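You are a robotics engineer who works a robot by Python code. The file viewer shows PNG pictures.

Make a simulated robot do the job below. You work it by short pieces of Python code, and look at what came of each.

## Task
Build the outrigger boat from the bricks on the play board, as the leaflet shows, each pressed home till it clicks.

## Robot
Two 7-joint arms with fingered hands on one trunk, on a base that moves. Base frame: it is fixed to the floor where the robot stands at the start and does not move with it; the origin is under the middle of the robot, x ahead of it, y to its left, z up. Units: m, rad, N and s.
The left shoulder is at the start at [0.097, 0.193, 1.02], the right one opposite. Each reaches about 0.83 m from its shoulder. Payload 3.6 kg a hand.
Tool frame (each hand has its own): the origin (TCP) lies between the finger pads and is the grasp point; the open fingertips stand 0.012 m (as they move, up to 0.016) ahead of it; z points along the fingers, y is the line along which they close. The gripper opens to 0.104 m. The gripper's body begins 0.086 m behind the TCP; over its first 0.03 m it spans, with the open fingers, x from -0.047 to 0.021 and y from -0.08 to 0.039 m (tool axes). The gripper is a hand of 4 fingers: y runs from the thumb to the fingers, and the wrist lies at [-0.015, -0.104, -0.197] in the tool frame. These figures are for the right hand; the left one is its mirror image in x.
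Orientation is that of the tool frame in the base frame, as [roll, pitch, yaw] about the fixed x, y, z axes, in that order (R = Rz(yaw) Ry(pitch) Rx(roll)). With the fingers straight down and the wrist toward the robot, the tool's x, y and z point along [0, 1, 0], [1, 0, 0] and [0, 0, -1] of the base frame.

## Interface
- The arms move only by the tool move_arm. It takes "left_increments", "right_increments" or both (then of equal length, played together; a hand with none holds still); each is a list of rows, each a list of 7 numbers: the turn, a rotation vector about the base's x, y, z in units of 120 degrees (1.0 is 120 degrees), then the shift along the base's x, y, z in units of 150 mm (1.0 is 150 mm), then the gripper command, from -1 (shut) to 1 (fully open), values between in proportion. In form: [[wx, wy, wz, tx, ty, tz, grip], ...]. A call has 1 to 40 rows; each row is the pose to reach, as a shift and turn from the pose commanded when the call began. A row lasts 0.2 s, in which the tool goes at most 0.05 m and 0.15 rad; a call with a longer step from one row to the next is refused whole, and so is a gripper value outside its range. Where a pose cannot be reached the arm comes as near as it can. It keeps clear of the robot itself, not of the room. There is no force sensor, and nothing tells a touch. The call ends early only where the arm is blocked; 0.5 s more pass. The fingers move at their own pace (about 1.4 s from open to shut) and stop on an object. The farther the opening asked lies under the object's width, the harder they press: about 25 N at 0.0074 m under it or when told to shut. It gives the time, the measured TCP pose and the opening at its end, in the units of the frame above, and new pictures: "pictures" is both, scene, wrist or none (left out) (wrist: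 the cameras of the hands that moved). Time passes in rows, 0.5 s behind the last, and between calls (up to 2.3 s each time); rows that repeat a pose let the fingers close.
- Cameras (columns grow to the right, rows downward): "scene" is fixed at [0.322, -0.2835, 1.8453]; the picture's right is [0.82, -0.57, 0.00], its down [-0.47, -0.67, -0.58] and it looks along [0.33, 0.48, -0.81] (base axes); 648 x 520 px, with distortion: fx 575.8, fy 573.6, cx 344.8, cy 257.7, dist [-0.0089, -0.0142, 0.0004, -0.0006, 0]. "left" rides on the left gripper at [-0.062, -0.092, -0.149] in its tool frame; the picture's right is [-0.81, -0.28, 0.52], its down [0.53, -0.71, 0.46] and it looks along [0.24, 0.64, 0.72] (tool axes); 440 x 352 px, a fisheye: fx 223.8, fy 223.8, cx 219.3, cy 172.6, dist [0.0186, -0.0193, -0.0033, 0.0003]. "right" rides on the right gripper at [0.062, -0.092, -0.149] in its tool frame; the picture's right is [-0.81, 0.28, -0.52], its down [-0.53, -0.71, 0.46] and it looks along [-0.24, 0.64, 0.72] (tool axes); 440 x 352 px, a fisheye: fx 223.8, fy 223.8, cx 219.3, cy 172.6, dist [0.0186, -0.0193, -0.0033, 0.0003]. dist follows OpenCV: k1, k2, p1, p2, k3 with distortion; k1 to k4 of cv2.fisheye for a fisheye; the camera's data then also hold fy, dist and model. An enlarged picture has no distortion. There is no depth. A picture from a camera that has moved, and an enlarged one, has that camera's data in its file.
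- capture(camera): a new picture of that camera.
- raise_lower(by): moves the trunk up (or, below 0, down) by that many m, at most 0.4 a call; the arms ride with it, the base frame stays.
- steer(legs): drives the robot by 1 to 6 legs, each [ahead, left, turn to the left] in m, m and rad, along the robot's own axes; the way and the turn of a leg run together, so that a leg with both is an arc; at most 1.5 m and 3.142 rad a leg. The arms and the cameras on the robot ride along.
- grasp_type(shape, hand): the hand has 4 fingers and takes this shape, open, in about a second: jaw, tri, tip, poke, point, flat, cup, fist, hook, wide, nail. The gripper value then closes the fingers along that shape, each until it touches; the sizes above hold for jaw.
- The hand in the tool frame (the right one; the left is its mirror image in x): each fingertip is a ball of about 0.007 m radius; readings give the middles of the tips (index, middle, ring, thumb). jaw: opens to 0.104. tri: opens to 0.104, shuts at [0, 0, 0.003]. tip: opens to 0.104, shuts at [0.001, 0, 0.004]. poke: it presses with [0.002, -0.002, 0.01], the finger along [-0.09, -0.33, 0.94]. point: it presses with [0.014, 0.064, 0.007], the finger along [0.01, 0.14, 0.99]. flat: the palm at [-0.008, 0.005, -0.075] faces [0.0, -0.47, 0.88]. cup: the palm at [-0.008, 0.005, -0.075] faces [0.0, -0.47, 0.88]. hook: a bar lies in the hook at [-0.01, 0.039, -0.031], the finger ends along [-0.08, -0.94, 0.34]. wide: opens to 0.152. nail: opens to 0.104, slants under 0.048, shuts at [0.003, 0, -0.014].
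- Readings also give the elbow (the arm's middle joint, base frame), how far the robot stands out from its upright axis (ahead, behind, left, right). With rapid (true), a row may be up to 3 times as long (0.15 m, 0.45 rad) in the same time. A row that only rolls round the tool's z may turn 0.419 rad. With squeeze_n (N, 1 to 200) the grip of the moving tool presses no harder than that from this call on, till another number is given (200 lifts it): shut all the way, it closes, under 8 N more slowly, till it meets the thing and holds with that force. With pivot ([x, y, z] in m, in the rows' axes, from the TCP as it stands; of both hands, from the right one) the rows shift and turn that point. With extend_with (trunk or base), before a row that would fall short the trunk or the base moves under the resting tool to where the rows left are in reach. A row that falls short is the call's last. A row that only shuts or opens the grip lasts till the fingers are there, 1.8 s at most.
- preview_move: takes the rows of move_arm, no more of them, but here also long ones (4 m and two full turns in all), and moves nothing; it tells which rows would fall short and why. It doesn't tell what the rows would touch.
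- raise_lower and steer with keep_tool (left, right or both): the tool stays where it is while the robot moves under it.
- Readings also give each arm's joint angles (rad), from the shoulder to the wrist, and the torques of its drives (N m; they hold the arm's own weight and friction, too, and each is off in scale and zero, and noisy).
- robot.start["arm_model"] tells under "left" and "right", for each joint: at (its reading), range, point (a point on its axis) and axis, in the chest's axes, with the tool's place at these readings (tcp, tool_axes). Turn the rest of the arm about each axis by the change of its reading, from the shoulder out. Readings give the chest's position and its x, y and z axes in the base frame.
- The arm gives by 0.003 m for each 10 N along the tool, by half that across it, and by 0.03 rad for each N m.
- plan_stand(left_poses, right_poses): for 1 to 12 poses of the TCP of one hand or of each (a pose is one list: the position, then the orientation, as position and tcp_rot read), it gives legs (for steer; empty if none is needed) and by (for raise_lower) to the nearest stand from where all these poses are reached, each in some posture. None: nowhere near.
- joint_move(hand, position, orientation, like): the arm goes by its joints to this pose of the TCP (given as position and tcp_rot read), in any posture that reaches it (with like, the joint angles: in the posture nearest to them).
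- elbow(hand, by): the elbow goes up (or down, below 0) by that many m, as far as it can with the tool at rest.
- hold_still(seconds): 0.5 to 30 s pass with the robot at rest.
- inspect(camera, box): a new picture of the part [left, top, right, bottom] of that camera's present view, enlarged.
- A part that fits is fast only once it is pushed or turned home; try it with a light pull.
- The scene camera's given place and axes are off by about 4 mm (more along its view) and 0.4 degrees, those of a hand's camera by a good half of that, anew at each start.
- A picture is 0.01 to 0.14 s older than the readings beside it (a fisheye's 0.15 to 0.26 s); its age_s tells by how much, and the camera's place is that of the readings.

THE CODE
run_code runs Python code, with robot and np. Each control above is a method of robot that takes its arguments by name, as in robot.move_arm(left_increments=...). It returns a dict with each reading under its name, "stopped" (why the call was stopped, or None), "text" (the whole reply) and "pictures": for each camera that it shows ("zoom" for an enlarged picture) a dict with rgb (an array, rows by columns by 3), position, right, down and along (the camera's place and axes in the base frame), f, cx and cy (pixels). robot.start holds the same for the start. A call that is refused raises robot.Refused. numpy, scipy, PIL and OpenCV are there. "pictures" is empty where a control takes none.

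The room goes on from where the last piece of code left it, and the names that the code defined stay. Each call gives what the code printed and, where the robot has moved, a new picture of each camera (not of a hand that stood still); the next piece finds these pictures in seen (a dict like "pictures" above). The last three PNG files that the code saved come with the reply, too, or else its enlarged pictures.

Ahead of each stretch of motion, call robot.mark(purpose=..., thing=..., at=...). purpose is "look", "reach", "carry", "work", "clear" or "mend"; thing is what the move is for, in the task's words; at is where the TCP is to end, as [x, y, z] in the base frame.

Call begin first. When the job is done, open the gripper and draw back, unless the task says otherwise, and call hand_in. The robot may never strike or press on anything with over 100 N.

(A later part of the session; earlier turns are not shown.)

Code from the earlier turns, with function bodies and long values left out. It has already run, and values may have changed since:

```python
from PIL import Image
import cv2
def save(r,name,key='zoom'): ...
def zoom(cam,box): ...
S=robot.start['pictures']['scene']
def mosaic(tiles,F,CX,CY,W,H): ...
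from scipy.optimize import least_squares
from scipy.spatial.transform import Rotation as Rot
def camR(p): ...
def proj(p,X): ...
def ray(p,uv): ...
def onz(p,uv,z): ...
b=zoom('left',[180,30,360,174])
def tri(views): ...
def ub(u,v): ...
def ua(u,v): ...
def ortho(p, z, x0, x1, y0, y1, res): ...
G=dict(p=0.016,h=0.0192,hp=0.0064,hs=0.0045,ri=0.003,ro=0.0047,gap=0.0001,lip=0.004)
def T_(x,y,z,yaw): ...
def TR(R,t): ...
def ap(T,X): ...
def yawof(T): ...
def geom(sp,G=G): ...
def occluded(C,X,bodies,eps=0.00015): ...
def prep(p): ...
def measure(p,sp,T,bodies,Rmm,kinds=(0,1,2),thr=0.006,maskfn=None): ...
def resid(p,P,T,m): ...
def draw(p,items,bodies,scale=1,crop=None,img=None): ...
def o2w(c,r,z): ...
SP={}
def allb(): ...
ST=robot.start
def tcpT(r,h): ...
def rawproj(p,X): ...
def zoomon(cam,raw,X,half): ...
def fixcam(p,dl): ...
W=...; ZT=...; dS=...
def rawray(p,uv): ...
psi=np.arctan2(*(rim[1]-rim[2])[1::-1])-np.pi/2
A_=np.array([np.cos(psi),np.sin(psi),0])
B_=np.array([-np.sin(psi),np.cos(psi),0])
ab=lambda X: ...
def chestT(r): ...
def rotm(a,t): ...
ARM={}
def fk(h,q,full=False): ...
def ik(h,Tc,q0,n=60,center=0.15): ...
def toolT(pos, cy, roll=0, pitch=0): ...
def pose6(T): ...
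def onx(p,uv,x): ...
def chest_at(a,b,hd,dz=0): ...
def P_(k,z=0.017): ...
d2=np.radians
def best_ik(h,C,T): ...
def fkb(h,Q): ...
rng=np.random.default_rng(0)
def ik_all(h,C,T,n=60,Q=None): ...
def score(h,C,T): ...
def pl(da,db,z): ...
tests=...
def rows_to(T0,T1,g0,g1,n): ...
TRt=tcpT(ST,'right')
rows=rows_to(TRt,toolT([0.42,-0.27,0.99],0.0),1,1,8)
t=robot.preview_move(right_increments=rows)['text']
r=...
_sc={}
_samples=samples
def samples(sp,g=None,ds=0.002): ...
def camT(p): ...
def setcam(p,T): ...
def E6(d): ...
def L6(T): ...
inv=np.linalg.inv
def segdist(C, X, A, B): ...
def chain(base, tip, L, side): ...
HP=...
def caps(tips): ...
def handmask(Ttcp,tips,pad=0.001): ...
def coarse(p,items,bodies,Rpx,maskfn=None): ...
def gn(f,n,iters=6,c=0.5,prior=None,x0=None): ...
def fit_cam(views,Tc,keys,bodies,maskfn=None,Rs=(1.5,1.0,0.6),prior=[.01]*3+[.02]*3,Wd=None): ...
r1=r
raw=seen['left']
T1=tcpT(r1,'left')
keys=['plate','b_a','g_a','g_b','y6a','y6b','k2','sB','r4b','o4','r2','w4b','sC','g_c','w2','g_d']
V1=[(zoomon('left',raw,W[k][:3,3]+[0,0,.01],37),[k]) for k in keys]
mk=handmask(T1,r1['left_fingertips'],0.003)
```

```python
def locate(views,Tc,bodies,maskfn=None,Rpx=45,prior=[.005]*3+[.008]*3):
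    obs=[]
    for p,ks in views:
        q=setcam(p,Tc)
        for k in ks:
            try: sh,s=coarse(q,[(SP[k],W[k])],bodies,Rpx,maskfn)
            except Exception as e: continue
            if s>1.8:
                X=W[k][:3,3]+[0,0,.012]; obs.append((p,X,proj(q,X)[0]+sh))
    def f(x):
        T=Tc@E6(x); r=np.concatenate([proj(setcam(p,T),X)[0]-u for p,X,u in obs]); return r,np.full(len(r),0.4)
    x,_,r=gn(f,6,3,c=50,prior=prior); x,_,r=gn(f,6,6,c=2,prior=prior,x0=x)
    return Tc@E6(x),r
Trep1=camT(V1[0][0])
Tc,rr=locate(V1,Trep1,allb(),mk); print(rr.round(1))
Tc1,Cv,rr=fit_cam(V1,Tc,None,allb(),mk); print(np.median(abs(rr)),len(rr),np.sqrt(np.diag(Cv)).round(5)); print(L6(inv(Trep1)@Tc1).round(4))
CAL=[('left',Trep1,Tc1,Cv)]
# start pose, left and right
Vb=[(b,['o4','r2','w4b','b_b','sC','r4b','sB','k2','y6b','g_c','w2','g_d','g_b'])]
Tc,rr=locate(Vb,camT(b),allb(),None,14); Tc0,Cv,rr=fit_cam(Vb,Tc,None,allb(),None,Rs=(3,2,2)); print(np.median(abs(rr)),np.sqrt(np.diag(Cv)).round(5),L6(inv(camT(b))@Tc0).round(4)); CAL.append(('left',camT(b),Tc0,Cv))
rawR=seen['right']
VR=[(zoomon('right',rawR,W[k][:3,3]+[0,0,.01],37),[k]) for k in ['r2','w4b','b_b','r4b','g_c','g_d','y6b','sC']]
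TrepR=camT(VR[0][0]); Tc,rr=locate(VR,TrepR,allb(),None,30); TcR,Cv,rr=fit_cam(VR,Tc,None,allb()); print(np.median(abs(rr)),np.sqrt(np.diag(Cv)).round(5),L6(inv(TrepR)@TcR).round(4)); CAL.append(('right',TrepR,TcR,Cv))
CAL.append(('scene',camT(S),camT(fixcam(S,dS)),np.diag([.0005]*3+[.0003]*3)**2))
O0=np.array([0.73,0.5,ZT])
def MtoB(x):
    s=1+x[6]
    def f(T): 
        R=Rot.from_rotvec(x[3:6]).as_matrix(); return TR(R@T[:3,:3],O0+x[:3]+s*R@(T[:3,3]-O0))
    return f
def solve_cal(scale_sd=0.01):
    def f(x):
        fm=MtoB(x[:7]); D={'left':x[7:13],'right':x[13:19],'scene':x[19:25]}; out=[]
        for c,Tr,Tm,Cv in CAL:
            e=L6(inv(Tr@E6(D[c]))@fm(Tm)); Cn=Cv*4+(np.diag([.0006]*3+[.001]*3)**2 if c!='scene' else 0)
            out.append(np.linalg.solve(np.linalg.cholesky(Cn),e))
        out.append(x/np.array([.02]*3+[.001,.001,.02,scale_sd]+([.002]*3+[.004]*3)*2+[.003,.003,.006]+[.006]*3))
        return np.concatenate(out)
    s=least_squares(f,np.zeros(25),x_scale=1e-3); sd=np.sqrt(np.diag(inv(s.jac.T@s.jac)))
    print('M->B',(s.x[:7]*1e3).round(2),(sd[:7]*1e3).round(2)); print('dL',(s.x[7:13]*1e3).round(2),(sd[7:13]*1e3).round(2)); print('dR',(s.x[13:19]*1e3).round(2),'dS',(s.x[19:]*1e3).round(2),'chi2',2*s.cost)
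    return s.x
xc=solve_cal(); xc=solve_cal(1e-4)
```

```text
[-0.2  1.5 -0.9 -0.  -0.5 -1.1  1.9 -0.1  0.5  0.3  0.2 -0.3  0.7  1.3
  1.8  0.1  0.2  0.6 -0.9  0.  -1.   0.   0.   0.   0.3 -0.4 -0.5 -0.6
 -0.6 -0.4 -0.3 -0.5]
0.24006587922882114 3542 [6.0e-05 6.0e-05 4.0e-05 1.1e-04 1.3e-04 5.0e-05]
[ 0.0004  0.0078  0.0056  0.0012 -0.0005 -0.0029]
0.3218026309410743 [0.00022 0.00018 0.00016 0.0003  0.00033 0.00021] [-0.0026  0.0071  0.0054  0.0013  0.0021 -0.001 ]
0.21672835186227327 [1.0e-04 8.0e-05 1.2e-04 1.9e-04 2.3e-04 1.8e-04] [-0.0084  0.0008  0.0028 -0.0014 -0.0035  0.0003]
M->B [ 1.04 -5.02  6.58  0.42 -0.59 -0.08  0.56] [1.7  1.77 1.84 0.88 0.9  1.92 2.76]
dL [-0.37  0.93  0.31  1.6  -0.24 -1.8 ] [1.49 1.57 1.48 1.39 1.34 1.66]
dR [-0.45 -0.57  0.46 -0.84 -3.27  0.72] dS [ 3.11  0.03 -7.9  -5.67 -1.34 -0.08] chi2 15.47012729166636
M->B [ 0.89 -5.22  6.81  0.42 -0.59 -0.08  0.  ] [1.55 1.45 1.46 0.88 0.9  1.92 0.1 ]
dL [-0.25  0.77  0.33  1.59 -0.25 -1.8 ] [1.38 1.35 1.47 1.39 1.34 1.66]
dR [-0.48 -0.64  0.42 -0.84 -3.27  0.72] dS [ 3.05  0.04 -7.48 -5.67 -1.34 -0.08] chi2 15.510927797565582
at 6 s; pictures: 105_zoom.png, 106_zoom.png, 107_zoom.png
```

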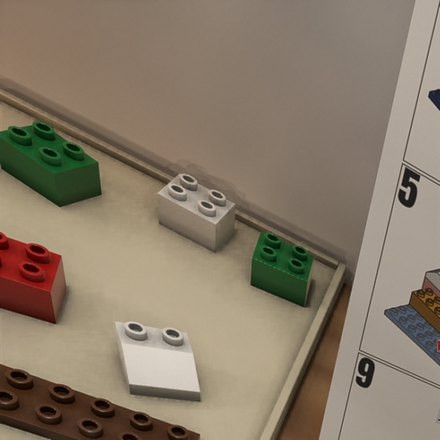

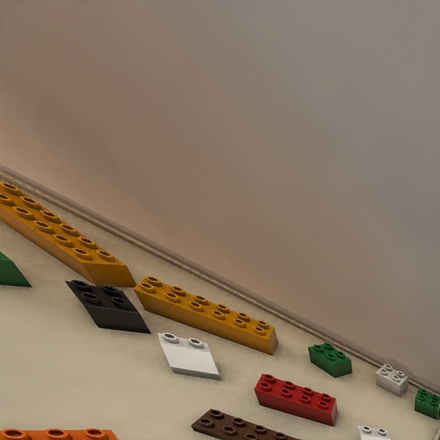

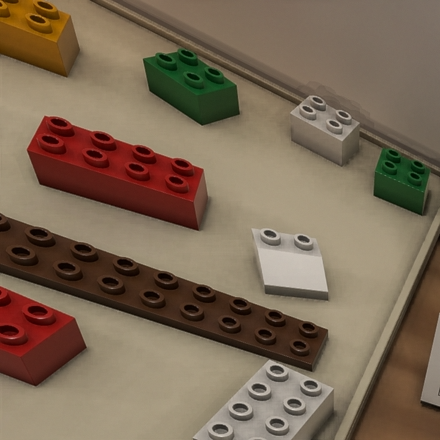

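```python
sh=xc[:3].copy(); SHT=TR(np.eye(3),sh)
for k in W: W[k]=SHT@W[k]
ZT+=sh[2]; O0=O0+sh
CAL=[(c,Tr,SHT@Tm,Cv) for c,Tr,Tm,Cv in CAL]
TSC=CAL[3][2]     # scene camera pose in the model frame
xc=solve_cal(1e-4)
AW=0.9525+sh@A_
R0=np.array([[0,1,0],[1,0,0],[0,0,-1.]])
def s2T(s): return toolT(s[:3],s[3],s[4],s[5])
def T2s(T,cref=0):
    e=Rot.from_matrix(R0.T@T[:3,:3]).as_euler('ZYX'); c=-e[0]; c+=2*np.pi*np.round((cref-c)/2/np.pi)
    return np.r_[T[:3,3],c,e[1],e[2]]
CMD=np.array([0.5300,0.6024,1.0682,1.361-np.pi/2,0,0]); GR=1.0; LAST=r1
def gw(w): return float(np.clip(w/0.052-1,-1,1))
def dense(ws,rad):
    ws=[np.array(w,float) for w in ws]; Wt=np.array([1,1,1,.32,.32,.32,0.0]); L=lambda a,b:np.linalg.norm((b-a)*Wt)+1e-9
    pts=[ws[0]]
    for i in range(1,len(ws)):
        if i<len(ws)-1:
            r_=rad[i-1] if hasattr(rad,'__len__') else rad
            la,lb=L(ws[i-1],ws[i]),L(ws[i],ws[i+1]); a=ws[i]+(ws[i-1]-ws[i])*min(r_/la,.5); c=ws[i]+(ws[i+1]-ws[i])*min(r_/lb,.5)
        else: a=ws[i]
        p0=pts[-1]; n=max(2,int(L(p0,a)/0.001)); pts+=[p0+(a-p0)*t for t in np.arange(1,n+1)/n]
        if i<len(ws)-1: pts+=[(1-t)**2*a+2*t*(1-t)*ws[i]+t*t*c for t in np.arange(1,61)/60]
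    return np.array(pts)
def timed(D,vmax=0.046,acc=0.011,v0=0.003,v1=0.002,acc1=None):
    d=np.diff(D,axis=0); ds=np.maximum(np.linalg.norm(d[:,:3],axis=1),np.linalg.norm(d[:,3:6],axis=1)*0.046/0.14)+1e-9
    s=np.r_[0,np.cumsum(ds)]; sm=(s[1:]+s[:-1])/2
    v=np.minimum(vmax,np.minimum(np.sqrt(v0**2+2*acc*sm),np.sqrt(v1**2+2*(acc1 or acc*0.6)*(s[-1]-sm))))
    t=np.r_[0,np.cumsum(ds/v)]; n=int(np.ceil(t[-1])); tt=np.arange(1,n+1)*t[-1]/n
    return np.array([np.interp(tt,t,D[:,j]) for j in range(7)]).T
def plan(ws,rad=0.04,start=None,**kw):
    return timed(dense([np.r_[CMD,GR] if start is None else start]+list(ws),rad),**kw)
def torows(Ss):
    T0=s2T(CMD); out=[]
    for s in Ss:
        T=s2T(s); out.append([float(v) for v in np.r_[Rot.from_matrix(T[:3,:3]@T0[:3,:3].T).as_rotvec()/(2*np.pi/3),(T[:3,3]-T0[:3,3])/0.15,np.clip(s[6],-1,1)]])
    return out
LOG=[]
def go(Ss,verbose=True,check=True,**kw):
    global CMD,GR,LAST
    rows=torows(Ss)
    if check:
        t=robot.preview_move(left_increments=rows)['text']
        if 'every row is in reach' not in t: raise RuntimeError(t)
    r=robot.move_arm(left_increments=rows,**kw); CMD=np.array(Ss[-1][:6]); GR=float(Ss[-1][6]); LAST=r
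    e=T2s(tcpT(r,'left'),CMD[3])-CMD; LOG.append((CMD.copy(),e,r))
    if verbose: print('n',len(rows),'err mm/mrad',(e*1e3).round(1),'w',r['left_width'],'stop',r['stopped'],'q',r['left_joint angles'],'chest z',r['chest position'][2])
    if r['stopped'] or 'short' in r['text']: print(r['text'])
    return r
SHAPE='tri'
def tips_at(w,shape=None):
    shape=shape or SHAPE; y=w/2+0.007
    if shape=='tri': return [[-0.008,y,0.003],[0.009,y,0.0034],[0.0258,-0.0063,-0.052],[0.0007,-y,0.0025]]
    if shape in('tip','nail'): return [[-0.001,y,0.003],[0.01,-0.0063,-0.052],[0.0258,-0.0063,-0.052],[0.0,-y,0.0025]]
def hand_pts(tips):
    P=[];Rr_=[]
    for a,b_,r_ in caps(tips):
        for t in np.linspace(0,1,7): P.append(a+(b_-a)*t);Rr_.append(r_)
    for p,r_ in [([.015,-.071,-.153],.042),([.015,-.104,-.197],.055),([-.062,-.092,-.149],.028)]: P.append(p);Rr_.append(r_)
    return np.array(P),np.array(Rr_)
def sdist(sp,T,X):
    prof,b_,st,h=geom(sp); x=ap(inv(T),X); a=prof[1,0]
    q=np.abs(x-[0,0,h/2])-[a,b_,h/2]; d=np.linalg.norm(np.maximum(q,0),axis=1)+np.minimum(q.max(1),0)
    if sp[2]=='slope': n=np.array([h-G['lip'],0,a]);n/=np.linalg.norm(n); d=np.maximum(d,(x-[0,0,h])@n)
    rr=np.linalg.norm(x[:,None,:2]-st[None,:,:2],axis=2).min(1)-G['ro']; zz=np.abs(x[:,2]-h)-G['hs']
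    return np.minimum(d,np.hypot(np.maximum(rr,0),np.maximum(zz,0))+np.minimum(np.maximum(rr,zz),0))
def clearance(Ss,skip=(),wmin=0.032,held=None,Wd=None,shape=None,lim=0.012):
    Wd=Wd or W; out={}
    for s in Ss:
        T=s2T(s); P,Rr_=hand_pts(tips_at(max((s[6]+1)*.052,wmin),shape)); X=ap(T,P)
        if held is not None:
            Ph=samples(SP[held[0]])[0][::3]; X=np.vstack([X,ap(T@held[1],Ph)]); Rr_=np.r_[Rr_,np.zeros(len(Ph))]
        out['wall']=min(out.get('wall',1),(AW-X@A_-Rr_).min())
        for k in Wd:
            if k in skip or np.linalg.norm(Wd[k][:3,3]-s[:3])>0.2: continue
            out[k]=min(out.get(k,1),(sdist(SP[k],Wd[k],X)-Rr_).min())
    return {k:round(float(v)*1e3,1) for k,v in out.items() if v<lim}
def near_c(c,cdes,per=np.pi): return c+per*np.round((cdes-c)/per)
def grasp_s(k,cdes,h=0.0175,off=(0,0),roll=0,pitch=0,per=np.pi,along=False):
    c=near_c(yawof(W[k])+(0 if along else np.pi/2),psi+d2(cdes),per)
    return np.r_[ap(W[k],[off[0],off[1],h]),c,roll,pitch]
def up(s,dz,g): return np.r_[s[:2],s[2]+dz,s[3:6],g]
HB=0.0192;HPL=0.0062
def tgt(x,y,z,yaw=0): return W['plate']@T_(x*0.016,y*0.016,HPL+z*HB,yaw)
gs=grasp_s('w4a',63); g44=gw(0.044)
S1=plan([up(gs,0.10,g44),up(gs,0.035,g44)],0.06); print(len(S1),clearance(S1),clearance([up(gs,z,g44) for z in(0,.01,.02)]))
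print(robot.preview_move(left_increments=torows(S1))['text'])
def pv(ws):
    D=dense([np.r_[CMD,GR]]+ws,0.001); i=np.linspace(0,len(D)-1,40).astype(int)[1:]
    print(robot.preview_move(left_increments=torows(D[i]))['text'].split('\n')[0])
def at_pl(x,y,z,c): return np.r_[tgt(x,y,z)[:3,3]+[0,0,.0175],psi+d2(c),0,0,0]
pv([up(gs,0.05,0),up(gs,0,0),up(gs,0.05,0),at_pl(2,0,2,92),at_pl(2,0,0,92),at_pl(4,0,2,92),at_pl(1,0,7,92),at_pl(-3,-4,1,92),at_pl(-3,4,1,92)])
pv([at_pl(-2,0,5,-88),at_pl(-2,0,0,-88),at_pl(3,4,0,-88),at_pl(1,0,6,-88),up(grasp_s('w2',-94,roll=.45),.06,0),up(grasp_s('w2',-94,roll=.45),0,0),up(grasp_s('g_d',-84,roll=.3,per=np.pi/2),0,0),up(grasp_s('w4b',-99),0,0)])
```

```text
M->B [ 0.01 -0.03  0.04  0.42 -0.6  -0.1   0.  ] [1.55 1.45 1.46 0.88 0.9  1.92 0.1 ]
dL [-0.26  0.74  0.31  1.61 -0.25 -1.79] [1.38 1.35 1.47 1.39 1.34 1.66]
dR [-0.45 -0.64  0.41 -0.84 -3.26  0.74] dS [ 3.05  0.04 -7.52 -5.67 -1.33 -0.07] chi2 15.323953109982114
17 {} {'w4a': 5.2, 'sO': 4.6}
every row is in reach
left fingertips at the last pose, as now bent (base frame): [[0.815, 0.738, 0.858], [0.8, 0.744, 0.857], [0.763, 0.687, 0.913], [0.771, 0.628, 0.859]]
every row is in reach
left hand would fall short: row 28, 29, 30, 31, 32, 33, 34, 35, 36, 37, 38, 39 (row 28: joint 2 at its end (1 is at the shoulder); short by 0.035 m and 0.017 rad; another posture of the arm reaches the last pose; with extend_with the robot looks for a place from which the rows are in reach)
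at 6 s; pictures: scene
```

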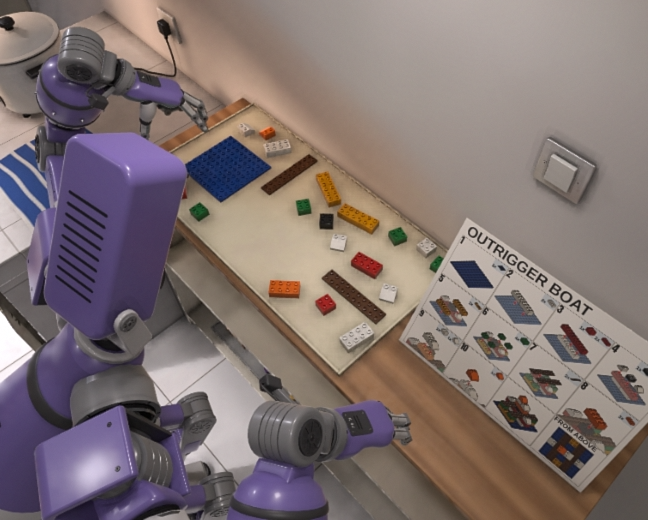

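```python
C1=chestT(LAST)
for nm,s in [('w4b',grasp_s('w4b',-99)),('w2',grasp_s('w2',-94,roll=.45)),('g_d',grasp_s('g_d',-84,roll=.3,per=np.pi/2)),('sC',grasp_s('sC',-62)),('pl-88',at_pl(0,0,1,-88)[:6]),('pl92',at_pl(0,0,1,92)[:6]),('w4a',gs)]:
    Q,err,mg,el=ik_all('left',C1,s2T(s),200); ok=np.where(err<1e-3)[0]; ok=ok[np.argsort(el[ok,2])]
    print(nm)
    for i in ok[np.linspace(0,len(ok)-1,7).astype(int)]: print('  ',Q[i].round(2),round(mg[i],2),ab(el[i])[0].round(2),el[i,2].round(2))
for k,c,ro in [('w4b',-99,0),('sC',-62,0),('r4b',12,0),('g_c',-18,0)]:
    s=grasp_s(k,c,roll=ro); pv([up(gs,.05,0),at_pl(2,0,0,92),at_pl(2,0,3,92),up(s,.06,0),up(s,0,0)])
```

```text
w4b
   [ 1.39 -0.12 -0.26  1.73  0.73 -2.01 -0.6 ] 0.0 [0.54 0.27] 0.81
   [ 1.45  0.04 -0.42  1.73 -2.22  1.87  2.68] 0.14 [0.57 0.31] 0.82
   [ 1.51  0.14 -0.53  1.73  1.04 -1.77 -0.39] 0.24 [0.58 0.33] 0.84
   [ 1.66  0.34 -0.8   1.73 -1.88  1.52  2.86] 0.14 [0.62 0.38] 0.88
   [ 1.87  0.48 -1.11  1.73 -1.69  1.27  2.92] 0.09 [0.64 0.41] 0.94
   [ 2.29  0.55 -1.66  1.73  1.77 -0.88 -0.24] 0.68 [0.65 0.42] 1.04
   [ 2.85  0.27 -2.45  1.73 -0.24  0.4   2.17] 0.11 [0.6  0.36] 1.18
w2
   [ 1.72 -0.01  0.02  0.99  0.48 -1.47 -1.34] 0.39 [0.61 0.29] 0.9
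   [ 1.73  0.1  -0.19  0.99  0.67 -1.41 -1.24] 0.5 [0.62 0.32] 0.9
   [ 1.78 -0.23  0.48  0.99  0.05 -1.54 -1.58] 0.17 [0.59 0.24] 0.91
   [ 1.87  0.35 -0.79  0.99  1.17 -1.16 -1.05] 0.75 [0.64 0.37] 0.94
   [ 1.92  0.39 -0.93  0.99  1.28 -1.1  -1.02] 0.79 [0.64 0.38] 0.95
   [ 2.28  0.47 -1.75  0.99  1.96 -0.74 -1.04] 0.69 [0.65 0.4 ] 1.03
   [ 2.59  0.27 -2.57  0.99 -0.07  0.51  1.57] 0.0 [0.64 0.35] 1.11
g_d
   [ 1.84 -0.09 -0.05  0.78  0.41 -1.39 -1.06] 0.31 [0.61 0.26] 0.93
   [ 1.84 -0.15  0.09  0.78 -2.86  1.41  2.02] 0.0 [0.6  0.25] 0.93
   [ 1.89  0.08 -0.52  0.78  0.84 -1.27 -0.9 ] 0.48 [0.63 0.3 ] 0.94
   [ 1.94 -0.36  0.73  0.78  2.86  1.41  1.77] 0.0 [0.58 0.2 ] 0.96
   [ 2.    0.2  -0.96  0.78  1.22 -1.12 -0.8 ] 0.6 [0.64 0.32] 0.97
   [ 2.15  0.26 -1.41  0.78  1.61 -0.95 -0.77] 0.66 [0.65 0.34] 1.01
   [ 2.52  0.1  -2.57  0.78 -0.16  0.62  1.97] 0.0 [0.63 0.3 ] 1.09
sC
   [ 1.46 -0.13 -0.09  1.58  0.32 -1.83 -0.41] 0.18 [0.55 0.27] 0.83
   [ 1.51  0.09 -0.33  1.58  0.6  -1.72 -0.18] 0.29 [0.58 0.32] 0.84
   [ 1.48 -0.4   0.2   1.58 -0.03 -1.87 -0.7 ] 0.0 [0.52 0.2 ] 0.85
   [ 1.65  0.34 -0.68  1.58  0.9  -1.51  0.05] 0.5 [0.62 0.38] 0.88
   [ 1.78  0.46 -0.9   1.58  1.04 -1.37  0.15] 0.64 [0.63 0.41] 0.91
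   [ 2.16  0.59 -1.48  1.58  1.35 -1.01  0.3 ] 0.81 [0.65 0.44] 1.01
   [ 2.73  0.4  -2.36  1.58  1.96 -0.43  0.22] 0.21 [0.62 0.4 ] 1.15
pl-88
   [ 1.05  1.19  0.28  1.2   1.64 -2.01 -1.35] 0.0 [0.5  0.64] 0.93
   [ 1.19  1.56 -0.43  1.2   2.16 -1.64 -1.48] 0.37 [0.48 0.67] 1.02
   [ 2.14  1.56 -1.4   1.2  -0.96  1.63  1.65] 0.38 [0.48 0.67] 1.02
   [-0.22  1.58  0.96  1.2   2.19 -1.62 -1.49] 0.38 [0.48 0.67] 1.02
   [2.48 0.43 1.74 1.2  1.5  2.01 0.42] 0.0 [0.64 0.45] 1.09
   [-0.24  2.57 -0.98  1.2   0.92  1.6   0.58] 0.0 [0.59 0.5 ] 1.16
   [-0.01  2.41 -0.74  1.2   0.54  1.43  0.77] 0.16 [0.56 0.55] 1.18
pl92
   [ 1.46  0.2   0.63  1.81 -1.13 -2.01  0.53] 0.0 [0.59 0.38] 0.83
   [ 1.46  0.2   0.63  1.81 -1.13 -2.01  0.53] 0.0 [0.59 0.38] 0.83
   [ 1.86 -0.15  1.09  1.81 -1.56 -1.46  0.4 ] 0.25 [0.61 0.27] 0.92
   [-0.09  1.72  0.74  1.81  1.17 -1.96  2.21] 0.05 [0.5  0.66] 1.05
   [ 2.56 -0.22  1.85  1.81  0.88  0.75 -2.47] 0.18 [0.6  0.25] 1.12
   [ 0.31  2.26 -0.13  1.81 -1.52  1.37 -0.83] 0.31 [0.51 0.59] 1.19
   [ 0.21  2.57 -0.34  1.81  1.89 -1.04  2.25] 0.0 [0.52 0.51] 1.24
w4a
   [ 1.47  0.4   0.34  1.43 -0.53 -1.86  0.66] 0.14 [0.6  0.44] 0.85
   [ 1.63  0.12  0.7   1.43 -0.96 -1.63  0.4 ] 0.38 [0.61 0.35] 0.87
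   [ 1.49  0.96 -0.4   1.43  0.37 -1.92  1.3 ] 0.09 [0.57 0.57] 0.92
   [ 2.02  1.19 -1.3   1.43  0.84 -1.71  1.61] 0.3 [0.57 0.61] 1.0
   [-0.39  2.02  0.81  1.43  1.19 -1.44  1.78] 0.54 [0.57 0.6 ] 1.08
   [ 2.73  0.04  2.31  1.43 -2.86 -0.48  0.84] 0.0 [0.61 0.33] 1.16
   [-0.11  2.57 -0.14  1.43  1.87 -0.82  1.81] 0.0 [0.59 0.49] 1.19
left hand would fall short: row 37, 38, 39 (row 37: joint 2 at its end (1 is at the shoulder); short by 0.01 m and 0.052 rad; another posture of the arm reaches the last pose; with extend_with the robot looks for a place from which the rows are in reach)
every row is in reach
left hand would fall short: row 37, 38, 39 (row 37: joint 2 at its end (1 is at the shoulder); short by 0.015 m and 0.052 rad; another posture of the arm reaches the last pose; with extend_with the robot looks for a place from which the rows are in reach)
left hand would fall short: row 33, 34, 35, 36, 37, 38, 39 (row 33: joint 2, 6 at its end (1 is at the shoulder); short by 0.038 m and 0.035 rad; the last pose is in reach with the trunk moved by -0.1 m; with extend_with the robot looks for a place from which the rows are in reach)
at 6 s; pictures: scene
```

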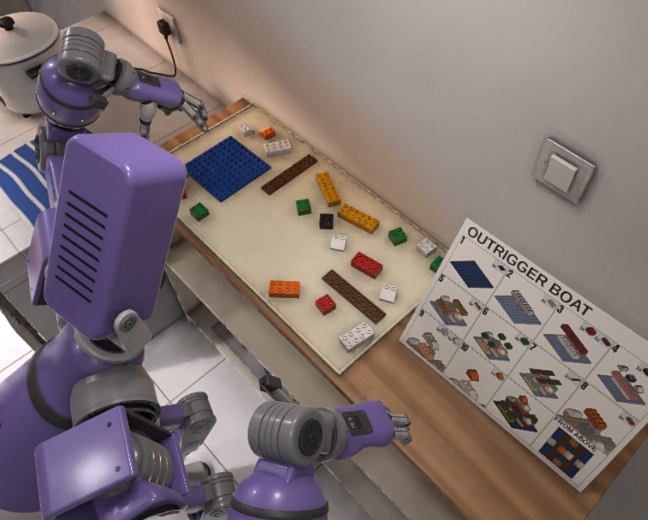

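```python
def bestB(s,C=None,n=150,zmin=0.97):
    C=C1 if C is None else C
    Q0=np.array([2.1,0.9,-1.4,1.4,1.3,-1.3,0.5])+rng.normal(size=(n,7))*[.5,.35,.5,.2,.6,.3,1.0]
    Q,err,mg,el=ik_all('left',C,s2T(s),Q=np.clip(Q0,ARM['left']['lo'],ARM['left']['hi']))
    ok=(err<1e-3)&(el[:,2]>zmin)&(Q[:,1]<1.57)&(Q[:,2]<0)&(Q[:,5]<0)
    if not ok.any(): return None
    i=np.where(ok)[0][mg[ok].argmax()]; return round(mg[i],2),Q[i].round(2).tolist(),el[i,2].round(2)
for nm,s in [('w4a92',at_pl(2,0,0,92)),('w4a92h',at_pl(2,0,1.5,92)),('sA92',at_pl(4,0,2,92)),('sA92h',at_pl(4,0,3.5,92)),('sO92',at_pl(1,0,5,92)),('sO92h',at_pl(1,0,6,92))]:
    for ro in(0,-0.2,-0.35):
        s[4]=ro; print(nm,ro,bestB(s[:6]))
print(s2T(s)[:3,2])
for nm,s in [('w4a',gs),('sA',grasp_s('sA',87,roll=-.2)),('sO',grasp_s('sO',-5)),('r4a',grasp_s('r4a',-31)),('g_a',grasp_s('g_a',-89,per=np.pi/2)),('o4',grasp_s('o4',44)),('o4',grasp_s('o4',-136)),('r2',grasp_s('r2',-99,per=np.pi/2)),('r4b',grasp_s('r4b',12)),('b_a',grasp_s('b_a',-88)),('b_b',grasp_s('b_b',2))]+[((x,y,z,c),at_pl(x,y,z,c)[:6]) for x,y,z,c in[(2,0,0,-88),(-2,0,0,-88),(-4,0,2,-88),(0,4,0,-88),(0,-4,0,-88),(-2,4,1,2),(-2,-4,1,2),(-2,0,2,2),(2,0,2,2),(0,0,5,-88)]]:
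    print(nm,bestB(s))
```

```text
w4a92 0 (np.float64(0.14), [2.79, 1.35, -2.22, 1.67, 1.17, -1.87, 2.19], np.float64(1.06))
w4a92 -0.2 (np.float64(0.17), [2.76, 1.47, -2.14, 1.85, 1.01, -1.83, 2.32], np.float64(1.04))
w4a92 -0.35 (np.float64(0.22), [2.74, 1.55, -2.13, 1.97, 0.88, -1.79, 2.43], np.float64(1.02))
w4a92h 0 (np.float64(0.09), [2.88, 1.34, -2.24, 1.66, 1.18, -1.92, 2.15], np.float64(1.06))
w4a92h -0.2 (np.float64(0.11), [2.82, 1.47, -2.12, 1.84, 1.02, -1.9, 2.28], np.float64(1.04))
w4a92h -0.35 (np.float64(0.15), [2.79, 1.55, -2.08, 1.97, 0.91, -1.86, 2.37], np.float64(1.03))
sA92 0 (np.float64(0.13), [2.79, 1.24, -2.17, 1.49, 1.2, -1.88, 2.08], np.float64(1.07))
sA92 -0.2 (np.float64(0.16), [2.78, 1.37, -2.1, 1.69, 1.05, -1.84, 2.23], np.float64(1.05))
sA92 -0.35 (np.float64(0.2), [2.76, 1.46, -2.06, 1.83, 0.94, -1.8, 2.34], np.float64(1.04))
sA92h 0 (np.float64(0.09), [2.88, 1.22, -2.21, 1.47, 1.22, -1.92, 2.04], np.float64(1.09))
sA92h -0.2 (np.float64(0.11), [2.84, 1.36, -2.09, 1.68, 1.06, -1.9, 2.18], np.float64(1.06))
sA92h -0.35 (np.float64(0.14), [2.77, 1.45, -1.99, 1.81, 0.95, -1.87, 2.28], np.float64(1.04))
sO92 0 None
sO92 -0.2 None
sO92 -0.35 None
sO92h 0 None
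sO92h -0.2 None
sO92h -0.35 None
[ 0.33698866  0.06338413 -0.93937271]
w4a (np.float64(0.46), [2.5, 1.18, -1.96, 1.43, 1.05, -1.55, 1.72], np.float64(1.05))
sA (np.float64(0.47), [2.49, 1.34, -1.93, 1.34, 0.98, -1.54, 1.98], np.float64(1.04))
sO (np.float64(1.03), [1.93, 1.43, -1.22, 1.2, 1.49, -0.98, 0.03], np.float64(1.01))
r4a None
g_a None
o4 (np.float64(0.19), [2.62, 0.49, -1.97, 2.27, 1.52, -1.81, 2.81], np.float64(1.12))
o4 (np.float64(0.58), [2.39, 0.98, -1.78, 1.93, 2.24, -1.2, -1.22], np.float64(1.05))
r2 (np.float64(0.58), [2.38, 0.85, -1.77, 1.93, 1.88, -0.85, -0.39], np.float64(1.05))
r4b (np.float64(0.51), [2.46, 0.53, -1.88, 1.74, 1.11, -1.49, 1.82], np.float64(1.08))
b_a (np.float64(0.58), [2.31, 1.16, -1.73, 0.97, 2.28, -1.43, -1.43], np.float64(1.03))
b_b (np.float64(0.49), [2.47, 0.48, -1.86, 1.94, 1.1, -1.52, 1.9], np.float64(1.09))
(2, 0, 0, -88) (np.float64(0.42), [2.54, 1.43, -1.94, 1.01, 2.28, -1.58, -1.61], np.float64(1.03))
(-2, 0, 0, -88) None
(-4, 0, 2, -88) None
(0, 4, 0, -88) (np.float64(0.3), [2.66, 1.51, -2.03, 0.9, 2.24, -1.71, -1.75], np.float64(1.03))
(0, -4, 0, -88) (np.float64(0.56), [2.4, 1.56, -1.73, 1.42, 2.2, -1.44, -1.35], np.float64(1.02))
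(-2, 4, 1, 2) None
(-2, -4, 1, 2) None
(-2, 0, 2, 2) None
(2, 0, 2, 2) None
(0, 0, 5, -88) (np.float64(0.19), [2.75, 1.5, -1.78, 1.13, 2.13, -1.82, -1.38], np.float64(1.04))
at 6 s; pictures: none, as the robot has not moved
```

```python
Sraw=seen['scene']; zb=setcam(zoom('scene',[130,340,330,520]),TSC); Image.fromarray(zb['rgb']).save('z1.png')
def bestB(s,C,n=60,zmin=0.97):
    Q0=np.array([2.1,0.9,-1.4,1.4,1.3,-1.3,0.5])+rng.normal(size=(n,7))*[.5,.35,.5,.2,.6,.3,1.0]
    Q,err,mg,el=ik_all('left',C,s2T(s),Q=np.clip(Q0,ARM['left']['lo'],ARM['left']['hi']))
    mg=np.minimum(mg,1.57-Q[:,1]+0.1)
    ok=(err<1e-3)&(el[:,2]>zmin)&(Q[:,5]<0)&(Q[:,2]<0.6)&(Q[:,0]>0.7)
    return round(float(mg[ok].max()),2) if ok.any() else -1
TS={'w4a':gs,'sA':grasp_s('sA',87,roll=-.2),'r4a':grasp_s('r4a',-31),'g_a':grasp_s('g_a',-89,per=np.pi/2),'o4':grasp_s('o4',44),'b_a':grasp_s('b_a',-88),'w4b':grasp_s('w4b',-99),'w2':grasp_s('w2',-94,roll=.45),'g_d':grasp_s('g_d',-84,roll=.3,per=np.pi/2)}
for x,y,z,c in[(2,0,1,92),(4,0,3,92),(1,0,6,92),(-2,0,1,-88),(-4,0,3,-88),(0,4,1,-88),(-2,4,2,2),(-2,-4,2,2),(0,0,5,-88)]: TS[(x,y,z,c)]=at_pl(x,y,z,c)[:6]
print(list(TS))
for a0,b0,hd,dz in [(0.177,0.245,-0.36,0),(0.18,0.2,-0.2,0),(0.2,0.17,-0.1,0),(0.2,0.17,0.1,0),(0.22,0.2,0,0),(0.19,0.12,0,0),(0.2,0.17,-0.1,0.08),(0.2,0.12,0.2,0.0)]:
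    C=chest_at(a0,b0,hd,dz); print(a0,b0,hd,dz,[bestB(s,C) for s in TS.values()])
```

```text
['w4a', 'sA', 'r4a', 'g_a', 'o4', 'b_a', 'w4b', 'w2', 'g_d', (2, 0, 1, 92), (4, 0, 3, 92), (1, 0, 6, 92), (-2, 0, 1, -88), (-4, 0, 3, -88), (0, 4, 1, -88), (-2, 4, 2, 2), (-2, -4, 2, 2), (0, 0, 5, -88)]
0.177 0.245 -0.36 0 [0.47, 0.35, -0.6, -0.3, 0.21, 0.53, 0.79, 0.87, 0.67, 0.1, 0.11, -1, 0.0, -0.08, 0.2, -0.36, -0.22, 0.18]
0.18 0.2 -0.2 0 [0.54, 0.57, -0.37, -0.08, 0.25, 0.44, 0.82, 0.7, 0.49, 0.22, 0.21, 0.04, 0.27, 0.19, -1, -0.14, -0.03, 0.2]
0.2 0.17 -0.1 0 [0.56, 0.6, -0.28, -0.0, 0.19, 0.4, 0.77, 0.67, 0.48, 0.28, 0.24, 0.09, 0.36, 0.26, -1, -0.05, 0.03, 0.19]
0.2 0.17 0.1 0 [0.62, 0.63, 0.04, 0.38, 0.29, -1, 0.53, -1, -1, 0.37, 0.33, 0.16, 0.39, 0.36, -1, 0.37, 0.46, 0.07]
0.22 0.2 0 0 [0.54, 0.56, -0.19, 0.19, 0.28, 0.51, 0.6, 0.45, 0.2, 0.28, 0.26, 0.09, 0.44, 0.34, 0.28, 0.04, 0.32, 0.29]
0.19 0.12 0 0 [0.66, 0.61, -0.07, 0.29, 0.2, -1, 0.8, 0.55, 0.35, 0.38, 0.36, 0.17, 0.21, 0.24, -1, 0.25, 0.29, -1]
0.2 0.17 -0.1 0.08 [0.69, 0.68, -0.23, 0.03, 0.19, 0.29, 0.8, 0.64, 0.45, 0.39, 0.39, 0.21, 0.4, 0.3, -1, -0.06, 0.03, 0.35]
0.2 0.12 0.2 0.0 [0.63, -1, 0.31, 0.5, 0.33, -1, 0.53, -1, -1, 0.44, 0.44, 0.28, -1, 0.22, -1, 0.54, 0.55, -1]
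at 6 s; pictures: z1.png
```

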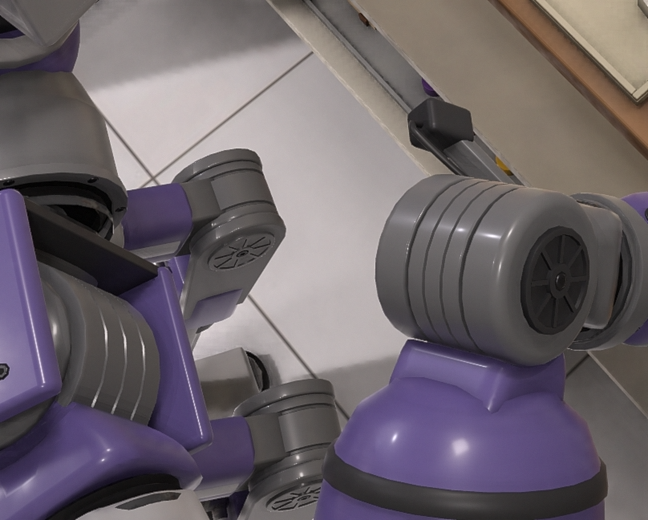

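```python
def postureB(s,C=None,n=120,zmin=0.99,seed=(2.3,1.1,-1.7,1.4,1.3,-1.3,0.5)):
    C=chestT(LAST) if C is None else C
    Q0=np.array(seed)+rng.normal(size=(n,7))*[.4,.35,.4,.2,.6,.3,1.0]
    Q,err,mg,el=ik_all('left',C,s2T(s),Q=np.clip(Q0,ARM['left']['lo'],ARM['left']['hi']))
    ok=(err<1e-3)&(el[:,2]>zmin)&(Q[:,5]<0)&(abs(Q[:,0]-seed[0])<0.8)
    i=np.where(ok)[0][mg[ok].argmax()]; return Q[i],mg[i],el[i]
def jpath(q0,q1,C=None):
    C=chestT(LAST) if C is None else C
    for t in np.linspace(0,1,9):
        T,P,_=fk('left',np.array(q0)+(q1-np.array(q0))*t,True);T=C@T;P=ap(C,P)
        print(round(t,2),'tcp',ab(T[:3,3])[0].round(3),T[2,3].round(3),'z',T[:3,2].round(2),'wr',ab(P[5])[0].round(2),P[5,2].round(2),'el',ab(P[3])[0].round(2),P[3,2].round(2))
pre=up(gs,0.09,0)[:6]; qB,mg,el=postureB(pre); print(qB.round(2),mg)
jpath(LAST['left_joint angles'],qB)
```

```text
[ 2.67  1.15 -1.92  1.38  1.09 -1.71  1.58] 0.2942773889410226
0.0 tcp [0.615 0.515] 1.068 z [-0.  0. -1.] wr [0.52 0.57] 1.27 el [0.44 0.69] 1.02
0.12 tcp [0.652 0.516] 1.042 z [-0.09 -0.18 -0.98] wr [0.57 0.58] 1.24 el [0.45 0.68] 1.0
0.25 tcp [0.69  0.508] 1.009 z [-0.15 -0.32 -0.93] wr [0.63 0.58] 1.21 el [0.47 0.68] 0.98
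0.38 tcp [0.729 0.491] 0.974 z [-0.2  -0.41 -0.89] wr [0.68 0.57] 1.18 el [0.49 0.66] 0.98
0.5 tcp [0.765 0.47 ] 0.941 z [-0.22 -0.45 -0.87] wr [0.72 0.54] 1.15 el [0.52 0.65] 0.98
0.62 tcp [0.798 0.457] 0.913 z [-0.22 -0.43 -0.88] wr [0.76 0.51] 1.13 el [0.54 0.63] 0.99
0.75 tcp [0.83  0.461] 0.895 z [-0.18 -0.34 -0.92] wr [0.79 0.47] 1.11 el [0.56 0.62] 1.01
0.88 tcp [0.86  0.493] 0.894 z [-0.1  -0.2  -0.97] wr [0.81 0.46] 1.11 el [0.57 0.61] 1.04
1.0 tcp [0.883 0.558] 0.916 z [-0. -0. -1.] wr [0.82 0.47] 1.11 el [0.57 0.6 ] 1.08
at 6 s; pictures: none, as the robot has not moved
```

```python
pre=up(gs,0.11,0)[:6]; pre[:3]-=A_*0.025; qB,mg,el=postureB(pre)
hov=up(gs,0.03,g44)
robot.mark(purpose='reach',thing='white 2x4 brick',at=gs[:3].tolist())
p6=pose6(s2T(pre)); r=robot.joint_move(hand='left',position=p6[:3],orientation=p6[3:],like=qB.tolist()); LAST=r; CMD=pre.copy()
print(r['stopped'],((T2s(tcpT(r,'left'),CMD[3])-CMD)*1e3).round(1),r['left_joint angles'],r['left_elbow'],r['clock'],r['chest position'])
S1=plan([up(gs,0.07,g44+0.1),hov],0.03); print(clearance(S1))
r=go(S1); print(r['left_fingertips'])
```

```text
None [ 0.1  0.4 -0.3  2.   0.  -0.6] [2.641, 1.218, -1.784, 1.497, 1.04, -1.831, 1.583] [0.4555, 0.697, 1.0742] 11.8 [0.2191, 0.255, 1.0338]
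{}
n 6 err mm/mrad [ 0.1  0.2  0.   2.   2.  -0.6] w 0.043 stop None q [2.508, 1.185, -1.871, 1.428, 1.04, -1.632, 1.669] chest z 1.0323
[[-0.008, 0.0264, 0.0036], [0.0084, 0.0267, 0.0034], [0.0254, -0.0076, -0.0564], [-0.001, -0.0281, 0.0037]]
at 13 s; pictures: scene, left
```

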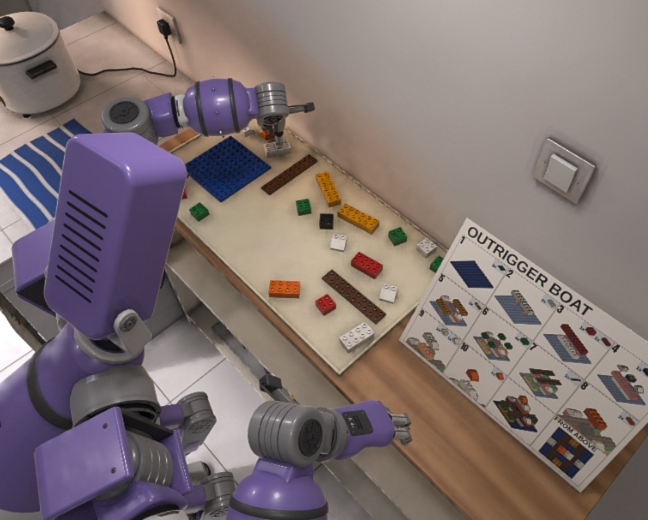

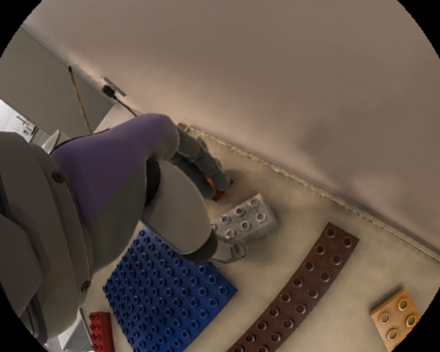

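```python
def Xnom():
    Xs=[inv(tcpT(r_,'left'))@T_c for r_,T_c in XN]; return TR(Rot.from_matrix([x[:3,:3] for x in Xs]).mean().as_matrix(),np.mean([x[:3,3] for x in Xs],0))
XN=[(ST,camT(b)),(r1,Trep1)]
def rawleft():
    return robot.capture(camera='left')['pictures']['left']
def BtoM(T): # base frame -> model frame
    R=Rot.from_rotvec(xc[3:6]).as_matrix(); return TR(R.T@T[:3,:3],O0+R.T@(T[:3,3]-O0-xc[:3]))
def M2B(T): return MtoB(xc[:7])(T)
def Xhe(): return Xnom()@E6(xc[7:13])
def views_of(raw,pts,half=37):
    return [zoomon('left',raw,X,half) for X in pts]
def survey(keys,extra=[],coarse_px=25,add=True,held=None):
    raw=rawleft(); Trep=camT(raw); Tc=BtoM(Trep@E6(xc[7:13])); Tt=Tc@inv(Xhe())
    mk=handmask(Tt,LAST['left_fingertips'],0.002); bodies=allb()
    V=[(zoomon('left',raw,W[k][:3,3]+[0,0,.01],45),[k]) for k in keys]+[(zoomon('left',raw,X,45),[k]) for k,X in extra]
    if coarse_px: Tc,_=locate(V,Tc,bodies,mk,coarse_px,prior=[.002]*3+[.003]*3)
    Tc,Cv,rr=fit_cam(V,Tc,None,bodies,mk)
    print('survey med',np.median(abs(rr)).round(2),len(rr),'vs pred',(L6(inv(BtoM(Trep@E6(xc[7:13])))@Tc)*1e3).round(1))
    if add: CAL.append(('left',Trep,Tc,Cv)); XN.append((LAST,Trep))
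    return V,Tc
V,Tc=survey(['w4a','b_a','y6a'],[('plate',pl(.04,-.03,.01)),('plate',pl(-.04,0,.01))])
xc=solve_cal(1e-4)
Tt=Tc@inv(Xhe()); print('tool in brick frame',(ap(inv(W['w4a']),Tt[:3,3])*1e3).round(1),(T2s(Tt,CMD[3])-CMD).round(4))
p=setcam(zoomon('left',seen['left'],ap(Tt,[0,0,0.01]),55),Tc)
im=draw(p,allb(),allb(),2)
def drawhand(im,p,Tt,tips,sc):
    for a,b_,r_ in caps(tips)[:12]:
        for X in(a,b_):
            Xw=ap(Tt,X); u=(proj(p,Xw)[0]+.5)*sc; rad=r_*p['f']/np.linalg.norm(Xw-p['position'])*sc
            cv2.circle(im,(int(u[0]),int(u[1])),int(rad),(255,255,0),1)
    return im
Image.fromarray(drawhand(im,p,Tt,LAST['left_fingertips'],2)).save('z1.png')
ps=setcam(zoomon('scene',S,Tt[:3,3],45),TSC); Image.fromarray(drawhand(cv2.resize(ps['rgb'],None,fx=1.5,fy=1.5,interpolation=cv2.INTER_CUBIC),ps,Tt,LAST['left_fingertips'],1.5)).save('z2.png')
```

```text
survey med 0.18 2341 vs pred [ 1.8 -0.5 -2.4 -0.1 -0.5 -0.6]
M->B [-1.7   0.49 -0.25  0.28 -0.3   1.41  0.  ] [0.65 0.66 1.41 0.66 0.63 1.37 0.1 ]
dL [ 0.33  1.6  -0.84  0.56 -0.93 -2.99] [0.86 0.87 1.11 0.97 0.94 1.22]
dR [-0.66  0.02 -0.01 -0.36 -3.92 -0.47] dS [ 2.86  0.12 -7.53 -5.95 -2.32 -1.19] chi2 18.597856661569555
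tool in brick frame [ 0.9  0.1 47.8] [ 0.0008 -0.0002  0.0003  0.0006  0.001  -0.0012]
at 13 s; pictures: z1.png, z2.png
```

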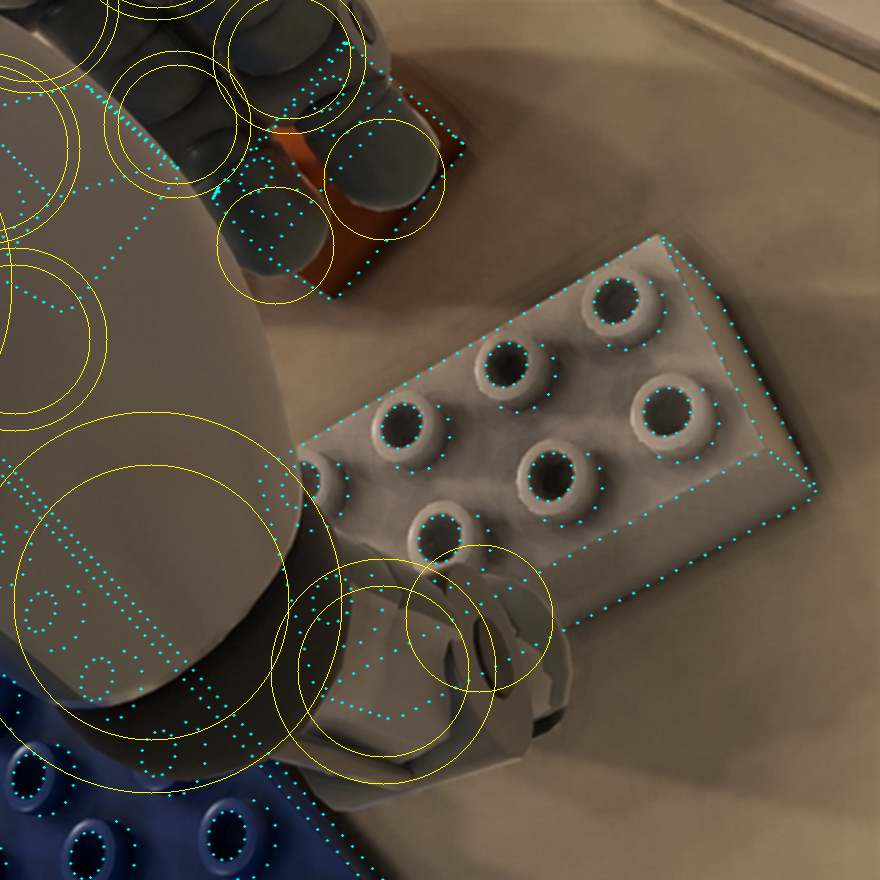

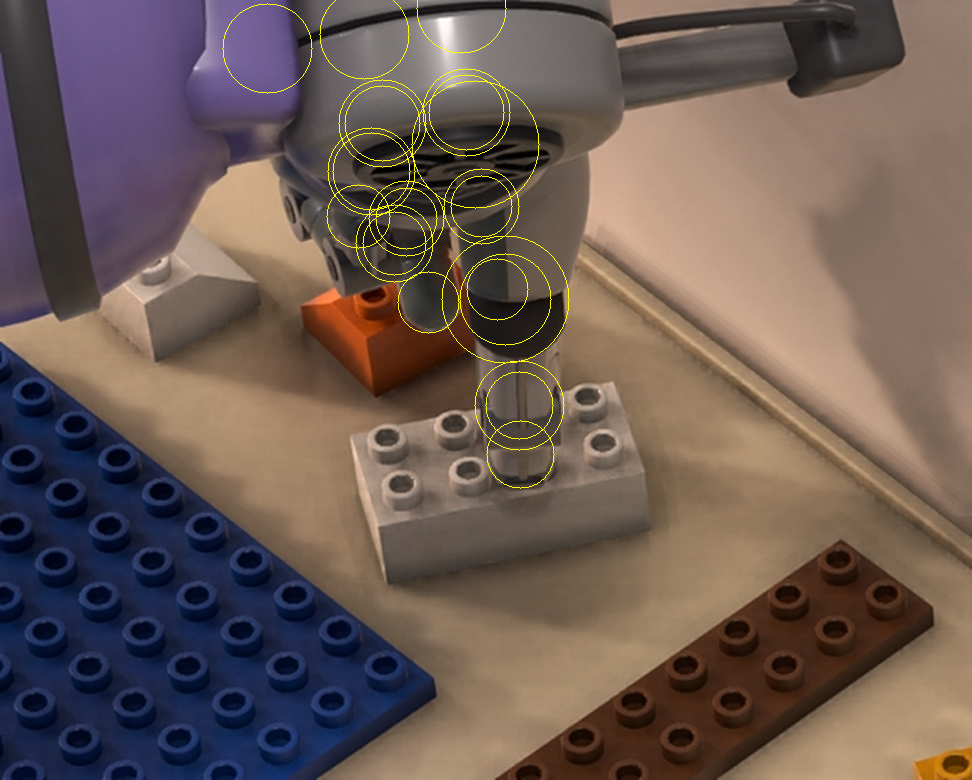

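```python
_caps=caps
def caps(tips):
    t=np.array(tips,float).copy(); t[:2,1]+=0.002; t[3,1]-=0.002; return _caps(t)
def B(s): 
    o=np.array(s,float).copy(); o[:6]=T2s(M2B(s2T(s)),s[3]); return o
def hold_rel(k,s): return inv(s2T(s))@W[k]
def place_s(Tt,rel,cdes,sym=2):
    best=None
    for i in range(sym):
        T=Tt@T_(0,0,0,2*np.pi*i/sym); s=T2s(T@inv(rel),psi+d2(cdes))
        if best is None or abs(s[3]-psi-d2(cdes))<abs(best[0][3]-psi-d2(cdes)): best=(s,T)
    return best
gs=grasp_s('w4a',63); 
robot.mark(purpose='reach',thing='white 2x4 brick',at=gs[:3].tolist())
r=go(plan([B(up(gs,0,g44))]))
robot.move_arm  # noqa
r=go([np.r_[CMD,-1.0]]); print(r['left_fingertips'],r['clock'])
REL=hold_rel('w4a',gs); ps,TT=place_s(tgt(2,0,0),REL,92)
S1=plan([B(up(gs,0.045,-1)),B(up(ps,0.04,-1)),B(up(ps,0.009,-1))],0.03)
print(clearance(S1,skip=['w4a'],held=('w4a',REL)))
robot.mark(purpose='carry',thing='white 2x4 brick',at=ps[:3].tolist())
r=go(S1); print(r['left_fingertips'])
```

```text
n 4 err mm/mrad [ 1.1 -1.  -0.5 -2.5  2.2 -0.2] w 0.044 stop None q [2.442, 1.194, -1.874, 1.442, 1.025, -1.581, 1.716] chest z 1.0323
n 1 err mm/mrad [ 0.5 -0.3  4.2  1.5 -1.8 -1.2] w 0.0212 stop None q [2.447, 1.194, -1.871, 1.442, 1.023, -1.585, 1.712] chest z 1.0314
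[[-0.0084, 0.0169, 0.0055], [0.0083, 0.0161, 0.0038], [0.0254, -0.0079, -0.055], [-0.0001, -0.0236, 0.0028]] 15.9
{'plate': 4.9, 'sO': 10.9}
n 10 err mm/mrad [-0.7  0.6 -0.9  1.  -0.7 -3.4] w 0.0 stop None q [2.496, 1.386, -1.841, 1.682, 1.089, -1.962, 2.143] chest z 1.0321
[[-0.0077, 0.0033, 0.004], [0.0084, 0.0, 0.0035], [0.025, -0.006, -0.0643], [0.0004, -0.0013, 0.0015]]
at 18 s; pictures: scene, left
```

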